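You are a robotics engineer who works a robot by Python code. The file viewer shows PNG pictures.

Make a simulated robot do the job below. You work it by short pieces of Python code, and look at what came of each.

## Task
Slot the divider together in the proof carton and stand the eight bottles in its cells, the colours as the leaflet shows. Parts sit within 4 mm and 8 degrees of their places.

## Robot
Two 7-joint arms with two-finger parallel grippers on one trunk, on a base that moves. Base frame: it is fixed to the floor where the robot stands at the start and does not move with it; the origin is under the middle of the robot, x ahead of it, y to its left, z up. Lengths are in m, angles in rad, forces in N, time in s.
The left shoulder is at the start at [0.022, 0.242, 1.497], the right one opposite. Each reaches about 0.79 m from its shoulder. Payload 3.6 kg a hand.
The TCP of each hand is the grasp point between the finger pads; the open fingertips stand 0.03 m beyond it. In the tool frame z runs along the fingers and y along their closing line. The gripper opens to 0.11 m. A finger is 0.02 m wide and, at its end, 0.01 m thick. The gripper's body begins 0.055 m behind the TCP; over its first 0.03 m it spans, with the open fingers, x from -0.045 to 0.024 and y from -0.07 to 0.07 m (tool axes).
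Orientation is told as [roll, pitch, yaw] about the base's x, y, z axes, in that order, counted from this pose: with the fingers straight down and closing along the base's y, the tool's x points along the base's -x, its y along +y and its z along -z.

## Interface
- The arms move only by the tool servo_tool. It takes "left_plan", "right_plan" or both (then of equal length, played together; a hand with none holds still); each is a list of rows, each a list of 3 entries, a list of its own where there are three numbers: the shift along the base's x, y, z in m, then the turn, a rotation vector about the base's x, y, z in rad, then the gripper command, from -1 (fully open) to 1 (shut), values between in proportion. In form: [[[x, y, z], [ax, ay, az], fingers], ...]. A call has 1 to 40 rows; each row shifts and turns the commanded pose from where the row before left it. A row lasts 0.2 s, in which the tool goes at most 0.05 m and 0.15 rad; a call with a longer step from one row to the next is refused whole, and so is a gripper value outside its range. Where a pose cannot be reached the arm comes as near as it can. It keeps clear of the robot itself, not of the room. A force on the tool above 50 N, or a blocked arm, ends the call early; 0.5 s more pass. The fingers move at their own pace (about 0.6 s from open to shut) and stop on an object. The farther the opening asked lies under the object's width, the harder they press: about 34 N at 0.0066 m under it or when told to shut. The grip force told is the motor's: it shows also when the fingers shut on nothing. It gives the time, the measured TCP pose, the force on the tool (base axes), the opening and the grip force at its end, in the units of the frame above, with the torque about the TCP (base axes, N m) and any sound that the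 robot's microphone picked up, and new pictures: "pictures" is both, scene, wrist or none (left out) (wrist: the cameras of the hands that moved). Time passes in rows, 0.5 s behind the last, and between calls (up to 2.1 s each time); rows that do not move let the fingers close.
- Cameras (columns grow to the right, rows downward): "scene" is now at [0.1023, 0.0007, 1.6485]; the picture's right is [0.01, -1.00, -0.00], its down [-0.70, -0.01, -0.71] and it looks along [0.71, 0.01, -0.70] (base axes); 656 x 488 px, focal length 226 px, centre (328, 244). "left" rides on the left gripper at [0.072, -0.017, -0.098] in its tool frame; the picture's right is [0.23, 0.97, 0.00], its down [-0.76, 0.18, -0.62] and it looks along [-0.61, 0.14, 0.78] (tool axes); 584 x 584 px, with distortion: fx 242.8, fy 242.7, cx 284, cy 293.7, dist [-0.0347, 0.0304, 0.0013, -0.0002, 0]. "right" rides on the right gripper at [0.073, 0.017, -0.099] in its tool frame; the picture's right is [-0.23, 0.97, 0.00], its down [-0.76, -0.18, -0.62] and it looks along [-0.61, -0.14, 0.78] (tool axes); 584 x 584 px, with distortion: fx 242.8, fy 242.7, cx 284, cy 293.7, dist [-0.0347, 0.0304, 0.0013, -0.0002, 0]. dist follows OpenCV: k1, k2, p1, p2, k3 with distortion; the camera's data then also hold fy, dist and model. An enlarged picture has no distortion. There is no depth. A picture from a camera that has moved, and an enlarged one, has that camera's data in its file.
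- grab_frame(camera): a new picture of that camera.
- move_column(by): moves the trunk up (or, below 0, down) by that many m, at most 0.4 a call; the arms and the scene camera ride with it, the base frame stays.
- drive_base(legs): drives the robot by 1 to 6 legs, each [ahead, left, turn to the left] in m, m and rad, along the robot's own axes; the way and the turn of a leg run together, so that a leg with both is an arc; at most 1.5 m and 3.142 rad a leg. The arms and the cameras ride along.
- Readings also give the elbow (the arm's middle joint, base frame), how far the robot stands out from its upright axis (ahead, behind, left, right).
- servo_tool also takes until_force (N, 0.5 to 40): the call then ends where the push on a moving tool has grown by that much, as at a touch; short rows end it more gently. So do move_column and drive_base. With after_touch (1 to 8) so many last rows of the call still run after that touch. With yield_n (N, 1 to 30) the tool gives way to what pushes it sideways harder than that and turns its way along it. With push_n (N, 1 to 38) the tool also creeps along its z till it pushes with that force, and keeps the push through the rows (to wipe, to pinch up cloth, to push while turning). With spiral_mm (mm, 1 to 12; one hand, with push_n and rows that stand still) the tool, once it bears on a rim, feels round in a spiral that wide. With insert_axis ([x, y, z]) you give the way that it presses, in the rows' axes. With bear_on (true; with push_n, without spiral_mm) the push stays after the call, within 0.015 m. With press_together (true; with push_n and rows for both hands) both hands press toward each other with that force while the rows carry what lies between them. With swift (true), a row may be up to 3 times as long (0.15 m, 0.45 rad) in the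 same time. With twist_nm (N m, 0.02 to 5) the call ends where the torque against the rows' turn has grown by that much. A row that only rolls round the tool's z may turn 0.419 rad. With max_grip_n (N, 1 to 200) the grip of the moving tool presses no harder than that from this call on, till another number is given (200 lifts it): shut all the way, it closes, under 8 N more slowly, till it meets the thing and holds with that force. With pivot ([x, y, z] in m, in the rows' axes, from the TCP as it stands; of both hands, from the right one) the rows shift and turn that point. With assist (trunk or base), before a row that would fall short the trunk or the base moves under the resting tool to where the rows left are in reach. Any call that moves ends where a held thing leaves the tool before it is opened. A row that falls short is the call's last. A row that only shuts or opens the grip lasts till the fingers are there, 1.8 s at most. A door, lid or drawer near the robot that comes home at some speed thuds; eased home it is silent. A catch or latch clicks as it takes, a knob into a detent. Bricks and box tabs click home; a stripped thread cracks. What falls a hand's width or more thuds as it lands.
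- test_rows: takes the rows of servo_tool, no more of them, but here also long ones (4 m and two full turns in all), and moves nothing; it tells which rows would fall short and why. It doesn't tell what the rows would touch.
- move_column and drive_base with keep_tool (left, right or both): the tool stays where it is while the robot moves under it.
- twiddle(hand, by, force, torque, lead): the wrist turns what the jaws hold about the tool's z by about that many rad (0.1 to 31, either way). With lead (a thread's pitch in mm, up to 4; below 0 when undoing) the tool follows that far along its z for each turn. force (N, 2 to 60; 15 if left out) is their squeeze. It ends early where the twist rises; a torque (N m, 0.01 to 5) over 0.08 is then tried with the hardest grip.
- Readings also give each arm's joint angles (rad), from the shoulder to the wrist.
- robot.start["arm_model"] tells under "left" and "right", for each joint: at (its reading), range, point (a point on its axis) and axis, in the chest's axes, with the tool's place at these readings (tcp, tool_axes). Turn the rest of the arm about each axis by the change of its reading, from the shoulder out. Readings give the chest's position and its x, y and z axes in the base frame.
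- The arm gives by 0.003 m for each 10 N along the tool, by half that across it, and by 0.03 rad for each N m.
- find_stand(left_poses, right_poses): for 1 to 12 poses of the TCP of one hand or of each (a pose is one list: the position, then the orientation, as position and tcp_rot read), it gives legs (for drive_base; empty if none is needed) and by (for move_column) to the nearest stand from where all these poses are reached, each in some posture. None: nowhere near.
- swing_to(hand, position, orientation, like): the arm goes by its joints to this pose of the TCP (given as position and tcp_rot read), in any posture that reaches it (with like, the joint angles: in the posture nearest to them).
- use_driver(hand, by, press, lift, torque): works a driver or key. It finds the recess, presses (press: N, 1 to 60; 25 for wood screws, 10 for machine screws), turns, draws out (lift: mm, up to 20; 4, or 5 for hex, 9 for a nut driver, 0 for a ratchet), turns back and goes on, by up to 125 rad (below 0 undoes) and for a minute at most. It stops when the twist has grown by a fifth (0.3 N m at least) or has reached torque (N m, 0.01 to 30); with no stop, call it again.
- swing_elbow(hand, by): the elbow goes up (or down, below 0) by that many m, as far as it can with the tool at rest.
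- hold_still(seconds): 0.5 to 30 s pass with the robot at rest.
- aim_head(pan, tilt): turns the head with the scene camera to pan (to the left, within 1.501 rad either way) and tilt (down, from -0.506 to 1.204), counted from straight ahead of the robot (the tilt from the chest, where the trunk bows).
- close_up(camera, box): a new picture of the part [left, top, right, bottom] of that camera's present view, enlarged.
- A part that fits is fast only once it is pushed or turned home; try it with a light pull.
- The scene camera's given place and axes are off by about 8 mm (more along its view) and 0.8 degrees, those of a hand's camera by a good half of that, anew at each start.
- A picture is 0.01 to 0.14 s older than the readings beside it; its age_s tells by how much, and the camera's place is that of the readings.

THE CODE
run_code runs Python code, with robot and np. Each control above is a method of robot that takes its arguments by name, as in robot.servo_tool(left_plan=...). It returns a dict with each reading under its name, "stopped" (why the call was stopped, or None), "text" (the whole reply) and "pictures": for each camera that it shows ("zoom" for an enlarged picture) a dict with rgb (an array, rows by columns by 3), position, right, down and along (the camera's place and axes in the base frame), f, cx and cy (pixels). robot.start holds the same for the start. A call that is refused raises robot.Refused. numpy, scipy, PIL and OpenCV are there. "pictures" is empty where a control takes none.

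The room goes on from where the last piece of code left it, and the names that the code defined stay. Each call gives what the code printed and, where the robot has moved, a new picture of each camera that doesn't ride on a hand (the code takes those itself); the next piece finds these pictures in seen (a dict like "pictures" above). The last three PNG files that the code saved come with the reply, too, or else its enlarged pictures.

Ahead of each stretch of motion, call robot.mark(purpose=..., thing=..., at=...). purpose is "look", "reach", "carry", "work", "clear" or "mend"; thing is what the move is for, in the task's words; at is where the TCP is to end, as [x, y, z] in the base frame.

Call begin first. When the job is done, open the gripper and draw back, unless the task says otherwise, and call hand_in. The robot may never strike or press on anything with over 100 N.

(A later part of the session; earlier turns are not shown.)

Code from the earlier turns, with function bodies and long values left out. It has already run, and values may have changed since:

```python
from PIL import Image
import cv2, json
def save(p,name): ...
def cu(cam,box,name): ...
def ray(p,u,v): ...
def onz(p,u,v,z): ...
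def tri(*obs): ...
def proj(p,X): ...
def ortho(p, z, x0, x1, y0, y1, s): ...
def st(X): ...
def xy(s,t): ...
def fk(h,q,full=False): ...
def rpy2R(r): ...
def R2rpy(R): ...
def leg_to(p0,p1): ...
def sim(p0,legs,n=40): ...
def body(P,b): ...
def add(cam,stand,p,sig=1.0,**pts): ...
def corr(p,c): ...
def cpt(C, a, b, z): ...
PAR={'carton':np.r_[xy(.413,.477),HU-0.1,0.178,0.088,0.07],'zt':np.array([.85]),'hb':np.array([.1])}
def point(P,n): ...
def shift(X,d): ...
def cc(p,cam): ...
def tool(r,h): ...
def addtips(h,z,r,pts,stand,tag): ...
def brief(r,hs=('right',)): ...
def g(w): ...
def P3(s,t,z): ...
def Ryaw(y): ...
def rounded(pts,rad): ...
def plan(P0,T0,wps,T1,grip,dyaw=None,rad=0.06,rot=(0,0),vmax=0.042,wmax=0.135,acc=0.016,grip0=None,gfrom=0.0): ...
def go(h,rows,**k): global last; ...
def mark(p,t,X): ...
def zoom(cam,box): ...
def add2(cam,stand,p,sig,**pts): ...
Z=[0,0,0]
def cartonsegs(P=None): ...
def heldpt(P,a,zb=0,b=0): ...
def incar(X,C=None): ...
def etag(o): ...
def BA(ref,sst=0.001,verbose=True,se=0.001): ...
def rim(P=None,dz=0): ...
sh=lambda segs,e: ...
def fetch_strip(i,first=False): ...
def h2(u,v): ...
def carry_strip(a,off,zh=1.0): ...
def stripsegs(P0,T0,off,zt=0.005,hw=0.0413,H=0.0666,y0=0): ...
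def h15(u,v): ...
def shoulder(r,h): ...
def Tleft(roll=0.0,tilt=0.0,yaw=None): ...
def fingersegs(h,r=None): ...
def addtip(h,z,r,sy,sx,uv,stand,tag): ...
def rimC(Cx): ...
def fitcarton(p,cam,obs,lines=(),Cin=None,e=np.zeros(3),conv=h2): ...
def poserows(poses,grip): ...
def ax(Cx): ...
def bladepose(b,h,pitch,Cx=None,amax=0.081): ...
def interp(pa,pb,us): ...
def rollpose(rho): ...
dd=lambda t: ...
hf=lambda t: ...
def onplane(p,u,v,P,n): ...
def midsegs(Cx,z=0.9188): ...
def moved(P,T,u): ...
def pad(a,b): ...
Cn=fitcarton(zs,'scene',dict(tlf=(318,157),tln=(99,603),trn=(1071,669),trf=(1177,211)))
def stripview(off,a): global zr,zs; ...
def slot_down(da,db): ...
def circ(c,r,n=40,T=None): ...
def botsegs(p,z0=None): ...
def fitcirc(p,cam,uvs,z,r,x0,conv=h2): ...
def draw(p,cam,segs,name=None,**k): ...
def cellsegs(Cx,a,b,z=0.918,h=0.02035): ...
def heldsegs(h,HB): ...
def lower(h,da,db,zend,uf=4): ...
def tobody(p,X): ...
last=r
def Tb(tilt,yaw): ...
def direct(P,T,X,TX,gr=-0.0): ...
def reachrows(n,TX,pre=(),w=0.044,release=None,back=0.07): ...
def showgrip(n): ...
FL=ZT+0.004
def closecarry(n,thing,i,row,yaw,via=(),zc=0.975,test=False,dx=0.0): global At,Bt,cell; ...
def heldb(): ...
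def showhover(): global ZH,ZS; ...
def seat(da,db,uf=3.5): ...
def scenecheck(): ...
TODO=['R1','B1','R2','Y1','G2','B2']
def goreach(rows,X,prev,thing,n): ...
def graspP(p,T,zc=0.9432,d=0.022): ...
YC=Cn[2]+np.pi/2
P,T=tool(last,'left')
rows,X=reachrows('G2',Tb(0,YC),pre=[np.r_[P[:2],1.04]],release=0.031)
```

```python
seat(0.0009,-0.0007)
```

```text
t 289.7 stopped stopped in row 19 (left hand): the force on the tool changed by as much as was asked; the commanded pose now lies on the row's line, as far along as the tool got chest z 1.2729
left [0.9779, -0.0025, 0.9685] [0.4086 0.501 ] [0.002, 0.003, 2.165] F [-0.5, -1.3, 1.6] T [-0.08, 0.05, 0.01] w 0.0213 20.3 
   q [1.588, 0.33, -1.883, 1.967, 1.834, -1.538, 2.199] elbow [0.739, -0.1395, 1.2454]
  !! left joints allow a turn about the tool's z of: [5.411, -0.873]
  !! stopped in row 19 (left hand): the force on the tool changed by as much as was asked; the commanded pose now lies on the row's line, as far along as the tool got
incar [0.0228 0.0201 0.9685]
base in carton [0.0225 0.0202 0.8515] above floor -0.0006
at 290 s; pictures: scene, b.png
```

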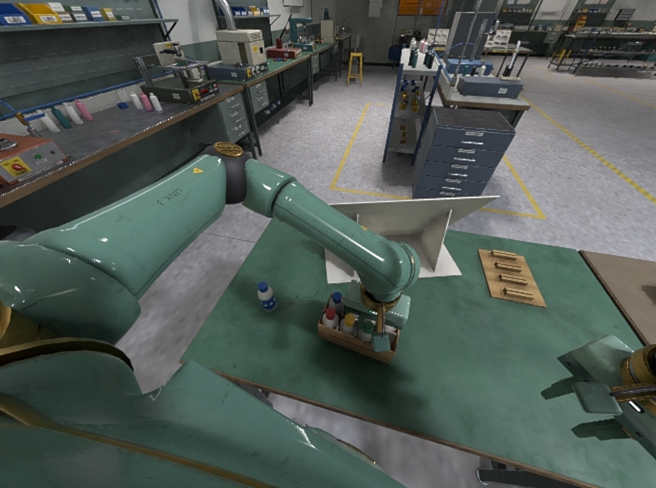

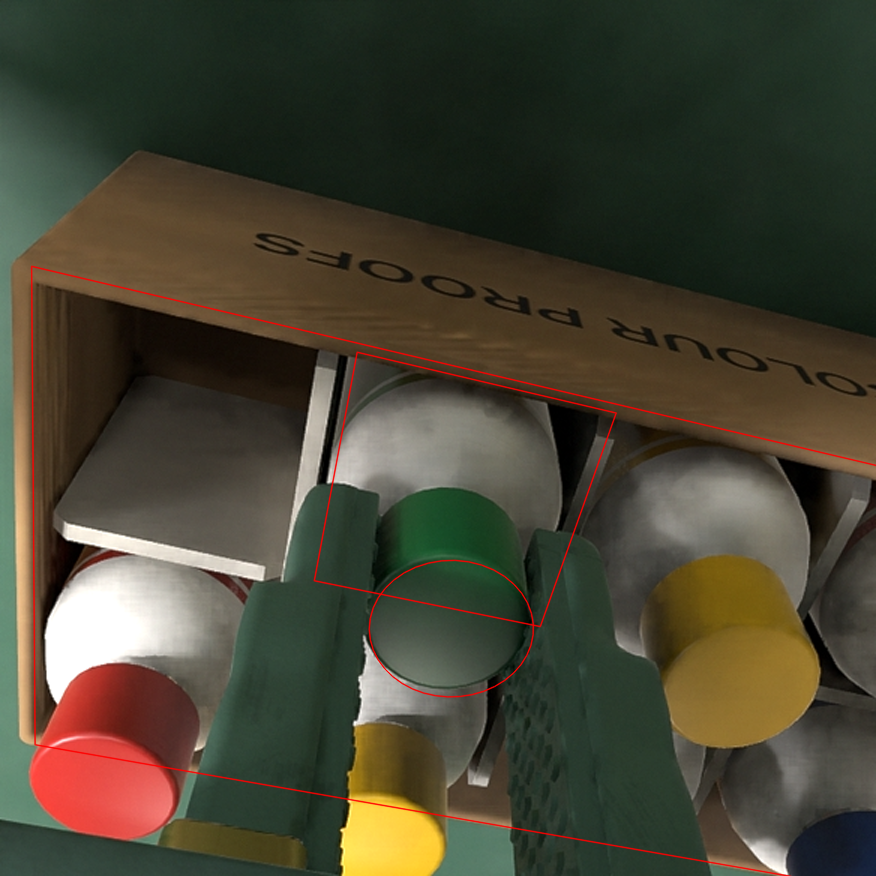

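```python
P,T=tool(last,'left'); TODO.remove('G2')
rows,X=reachrows('B2',Tb(0,YC),pre=[np.r_[P[:2],1.04]],release=0.031)
goreach(rows,X,'green bottle','blue bottle','B2')
```

```text
opened 0.0307 [1.0, -0.6, -0.7] None
t 294.1 stopped None chest z 1.2725
left [0.7489, -0.1515, 0.9633] [0.1383 0.4613] [0.0, 0.001, 2.158] F [-0.4, -0.5, -0.8] T [0.0, 0.02, -0.05] w 0.0435 0.1 
   q [1.567, 1.251, -1.908, 2.222, 1.719, -1.496, 1.522] elbow [0.6444, -0.4018, 1.249]
  !! left joints allow a turn about the tool's z of: [4.538, -1.396]
err tool axes [0.0026 0.0006 0.0019]
at 294 s; pictures: scene, b.png, a.png
```

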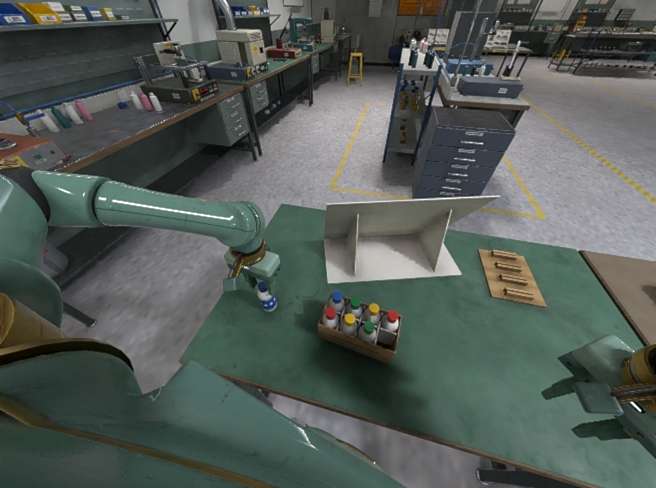

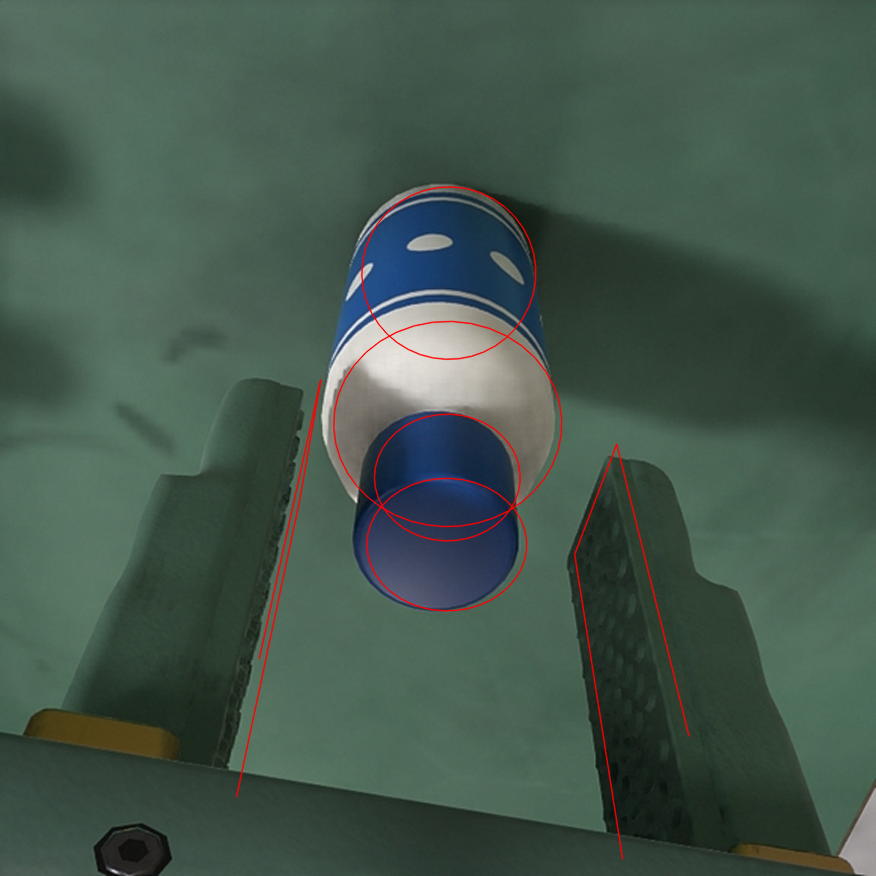

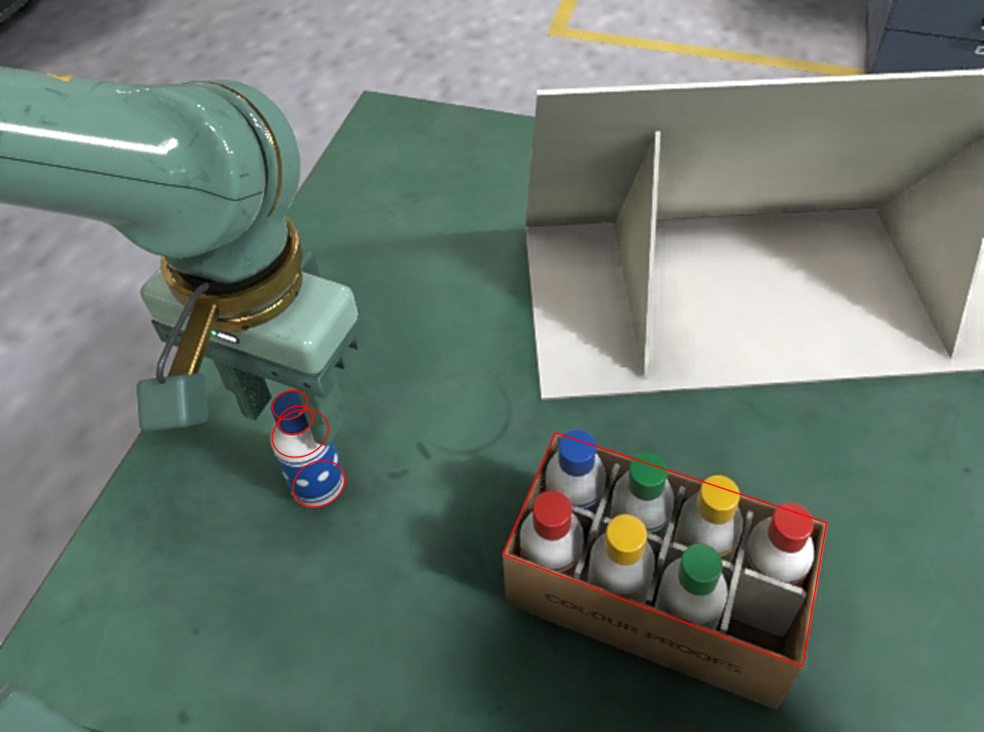

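```python
closecarry('B2','blue bottle',3,'n',YC,zc=0.99)
```

```text
17 tilt -0.1 every row is in reach
t 295.5 stopped None chest z 1.2725
left [0.7485, -0.1515, 0.9634] [0.138  0.4611] [0.003, -0.008, 2.158] F [-0.5, 0.6, 1.2] T [-0.01, 0.03, -0.01] w 0.0217 19.9 
   q [1.566, 1.253, -1.908, 2.225, 1.712, -1.496, 1.524] elbow [0.6422, -0.4025, 1.2516]
  !! left_mean force: [0.3, 0.26, 0.21]
  !! right_mean force: [0.21, 0.01, -0.04]
  !! left joints allow a turn about the tool's z of: [4.538, -1.396]
t 299.3 stopped None chest z 1.2751
left [1.0158, 0.0186, 1.0443] [0.451  0.5103] [0.003, -0.008, 2.158] F [0.5, -0.4, 0.5] T [0.03, 0.03, 0.02] w 0.0214 20.1 
   q [1.78, 0.202, -1.82, 1.923, 2.075, -1.576, 2.232] elbow [0.7723, -0.1154, 1.3033]
  !! left joints allow a turn about the tool's z of: [5.76, -1.745]
base in carton [0.0657 0.0201 0.9291] cell (0.066, 0.0222) axis [ 0.007 -0.006  1.   ]
at 299 s; pictures: scene, b.png, a.png
```

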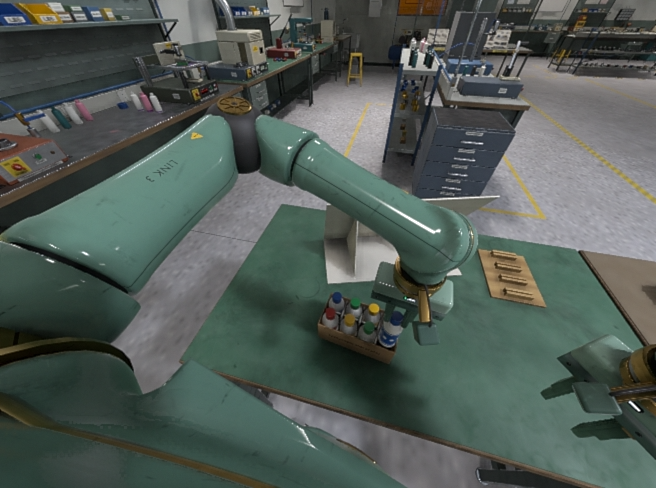

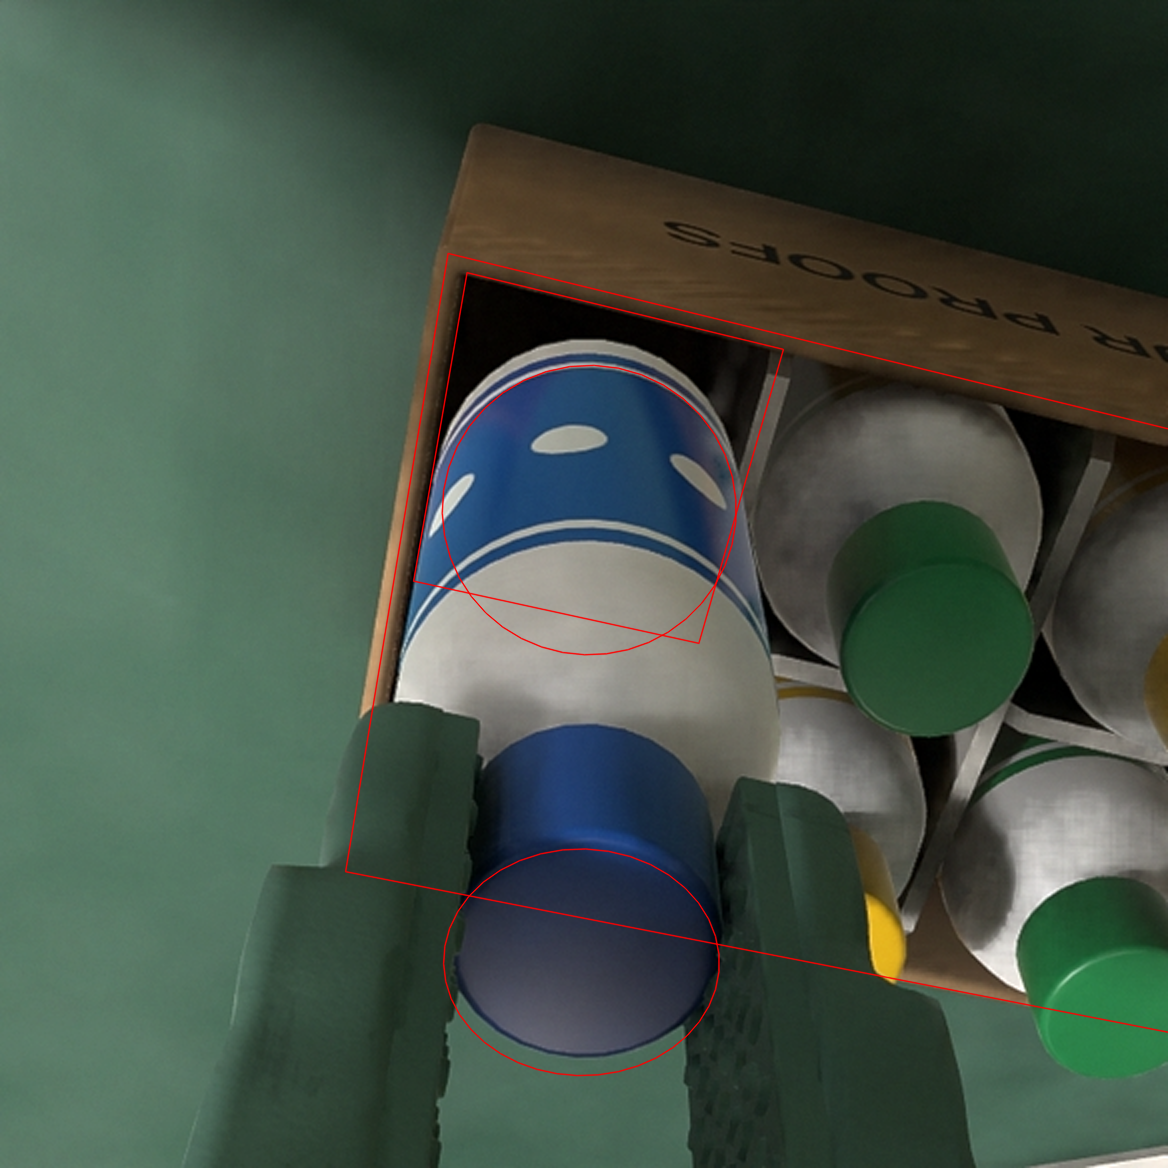

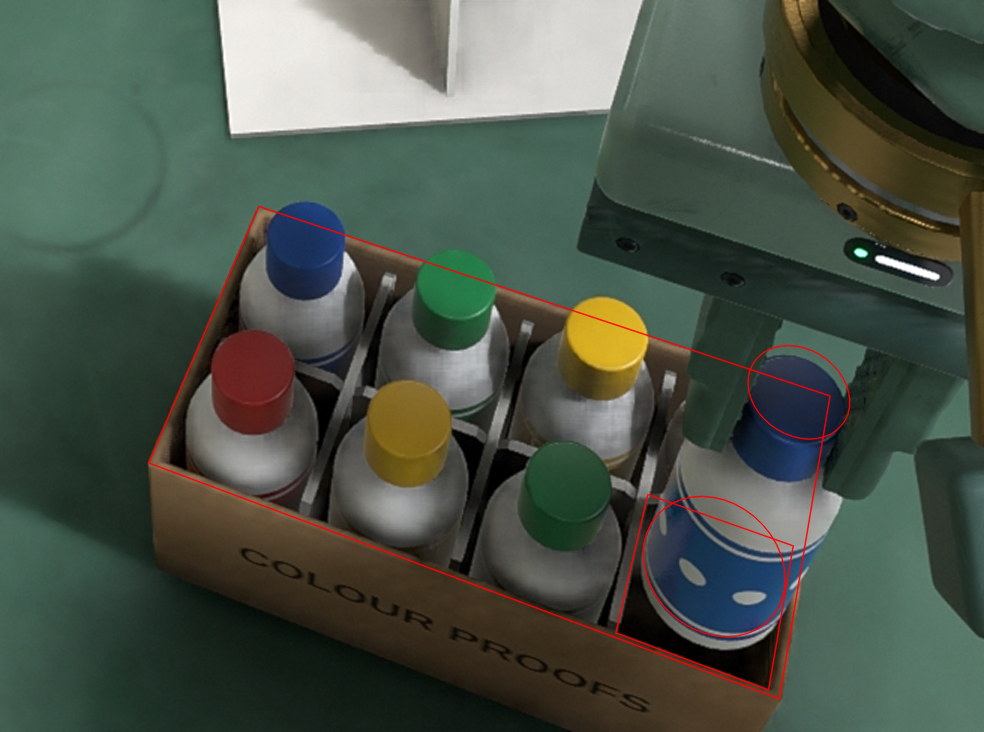

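```python
Bt=Bt+np.array([0.002,0,0.001])
seat(0.0,-0.0002)
```

```text
t 303.7 stopped stopped in row 19 (left hand): the force on the tool changed by as much as was asked; the commanded pose now lies on the row's line, as far along as the tool got chest z 1.2729
left [1.0151, 0.0192, 0.9688] [0.4509 0.5094] [0.004, -0.006, 2.158] F [-0.2, -0.2, 1.2] T [-0.02, 0.05, -0.01] w 0.0214 19.7 
   q [1.607, 0.183, -1.892, 1.861, 1.868, -1.513, 2.215] elbow [0.7711, -0.1083, 1.2495]
  !! left joints allow a turn about the tool's z of: [5.411, -0.873]
  !! stopped in row 19 (left hand): the force on the tool changed by as much as was asked; the commanded pose now lies on the row's line, as far along as the tool got
incar [0.0657 0.0228 0.9688]
base in carton [0.0653 0.0214 0.8526] above floor 0.0005
at 304 s; pictures: scene, b.png
```

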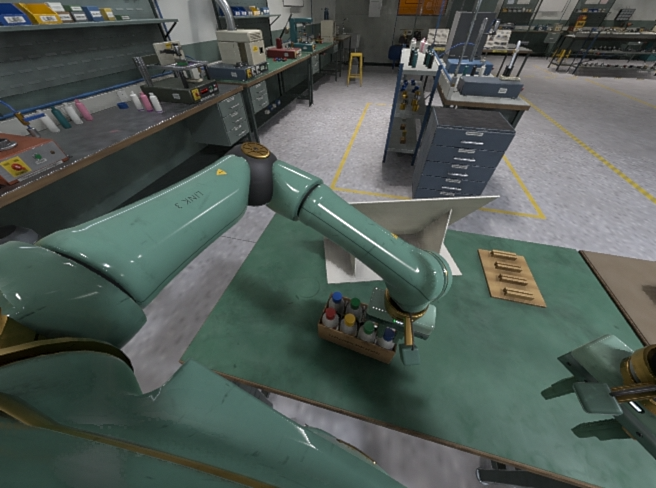

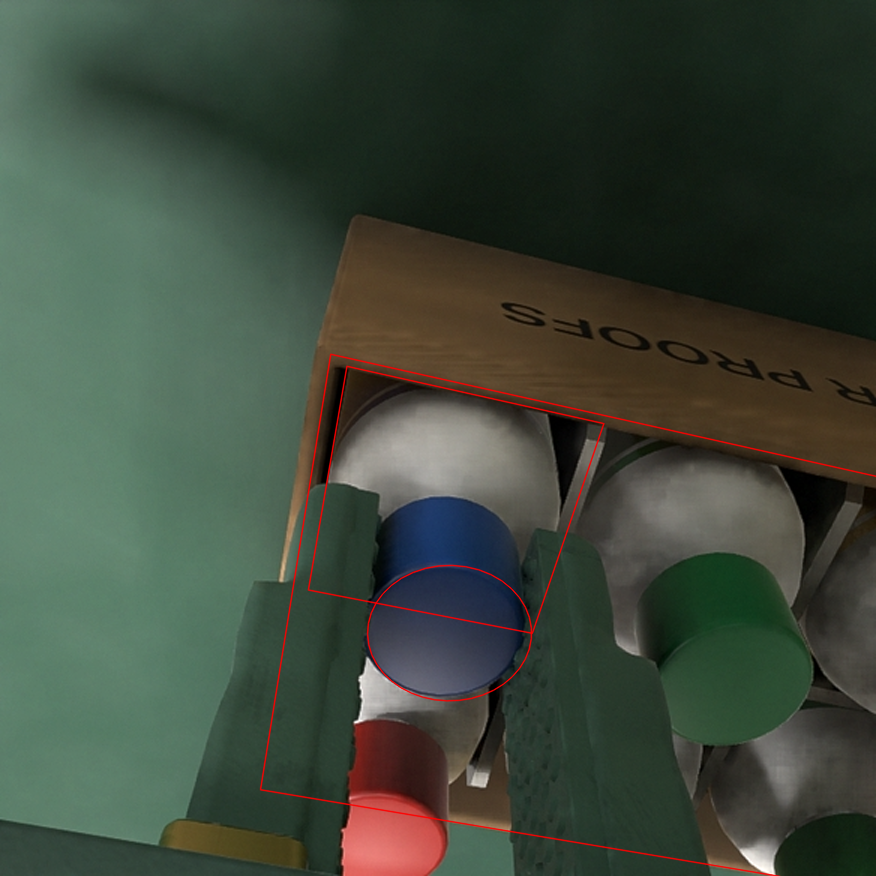

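```python
P,T=tool(last,'left'); E=P3(0.19,0.47,1.08)
rows=[[Z,Z,g(0.031)]]+plan(P,T,[np.r_[P[:2],1.055],E],T,g(0.08),rad=0.04,grip0=g(0.031),gfrom=0.05)
t=robot.test_rows(left_plan=rows)['text']; print(t[:200]); assert t.startswith('every')
mark('clear','blue bottle',E); go('left',rows)
sg=rimC(Cn)
for a in (-.0657,-.0219,.0219,.0657):
    for b in (-.0219,.0219): sg+=circ(cpt(Cn,a,b,FL+0.1015),.0114)
ps=robot.grab_frame(camera='scene')['pictures']['scene']; u,v=proj(cc(ps,'scene'),cpt(Cn,0,0,0.93))[0]
z2=zoom('scene',[int(u-56),int(v-40),int(u+56),int(v+44)]); draw(z2,'scene',sg,'a.png',scale=2,gain=1.2)
pl=robot.grab_frame(camera='left')['pictures']['left']; draw(pl,'left',sg,'b.png',scale=1.5,gain=1.2)
import glob,os; print(sorted(glob.glob('*.png'),key=os.path.getmtime), os.getcwd())
```

```text
every row is in reach
t 306.7 stopped None chest z 1.2722
left [0.793, -0.1239, 1.0796] [0.1897 0.4698] [-0.005, -0.01, 2.157] F [0.0, 0.5, 0.3] T [-0.02, 0.01, -0.02] w 0.0801 0.0 
   q [1.906, 1.147, -1.855, 2.342, 2.142, -1.749, 1.784] elbow [0.6432, -0.3703, 1.3024]
  !! left joints allow a turn about the tool's z of: [5.411, -1.222]
['c.png', 'a.png', 'b.png'] /workdir/runs/start0
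at 307 s; pictures: scene, a.png, b.png
```

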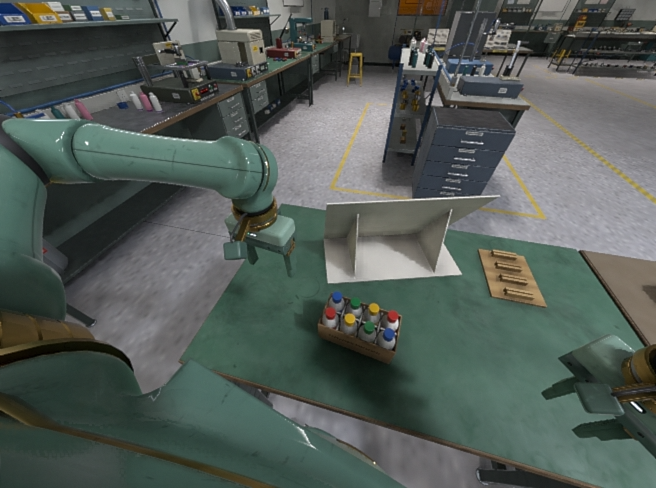

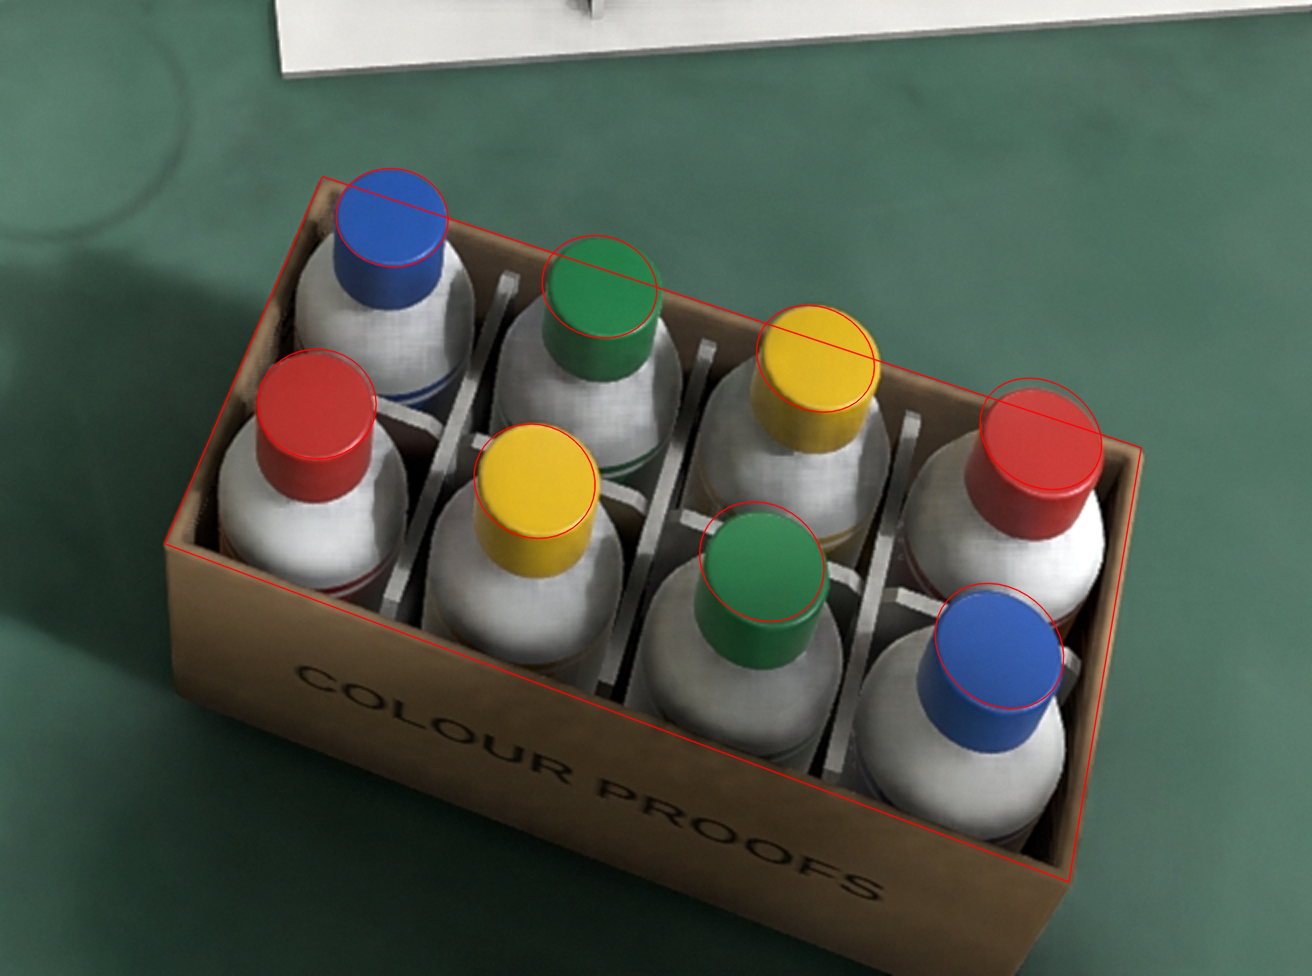

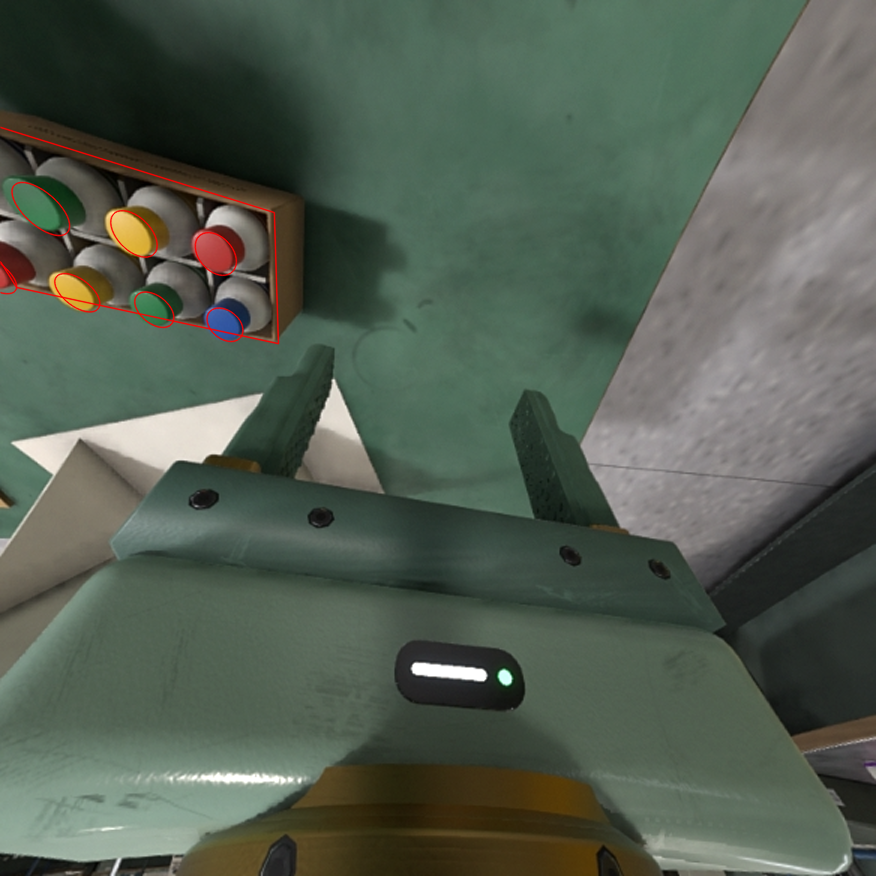

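```python
p=robot.start['pictures']['scene']; q=cc(p,'scene')
uv=np.array([proj(q,X)[0] for X in (PAR['p_leafr'],PAR['p_leafl'],P3(0.238,0.166,0.85),P3(0.637,0.036,0.85))])
l,t_=(uv.min(0)-6).astype(int); r_,b_=(uv.max(0)+6).astype(int)
Image.fromarray(cv2.resize(p['rgb'][t_:b_,l:r_],None,fx=9,fy=9,interpolation=cv2.INTER_CUBIC)).save('c.png')
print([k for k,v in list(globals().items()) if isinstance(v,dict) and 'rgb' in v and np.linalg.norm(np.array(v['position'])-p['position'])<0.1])
```

```text
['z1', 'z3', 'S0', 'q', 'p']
at 307 s; pictures: c.png
```

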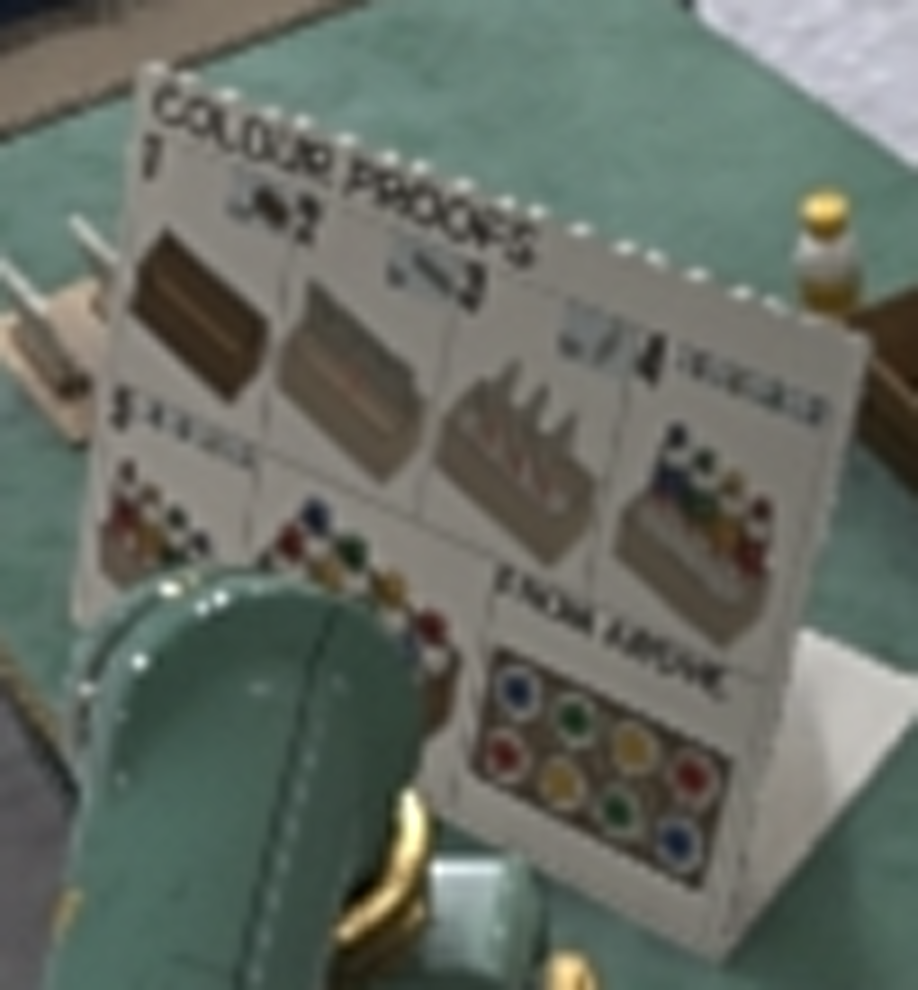

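Request:
hand_in()

```text
Handed in.
```

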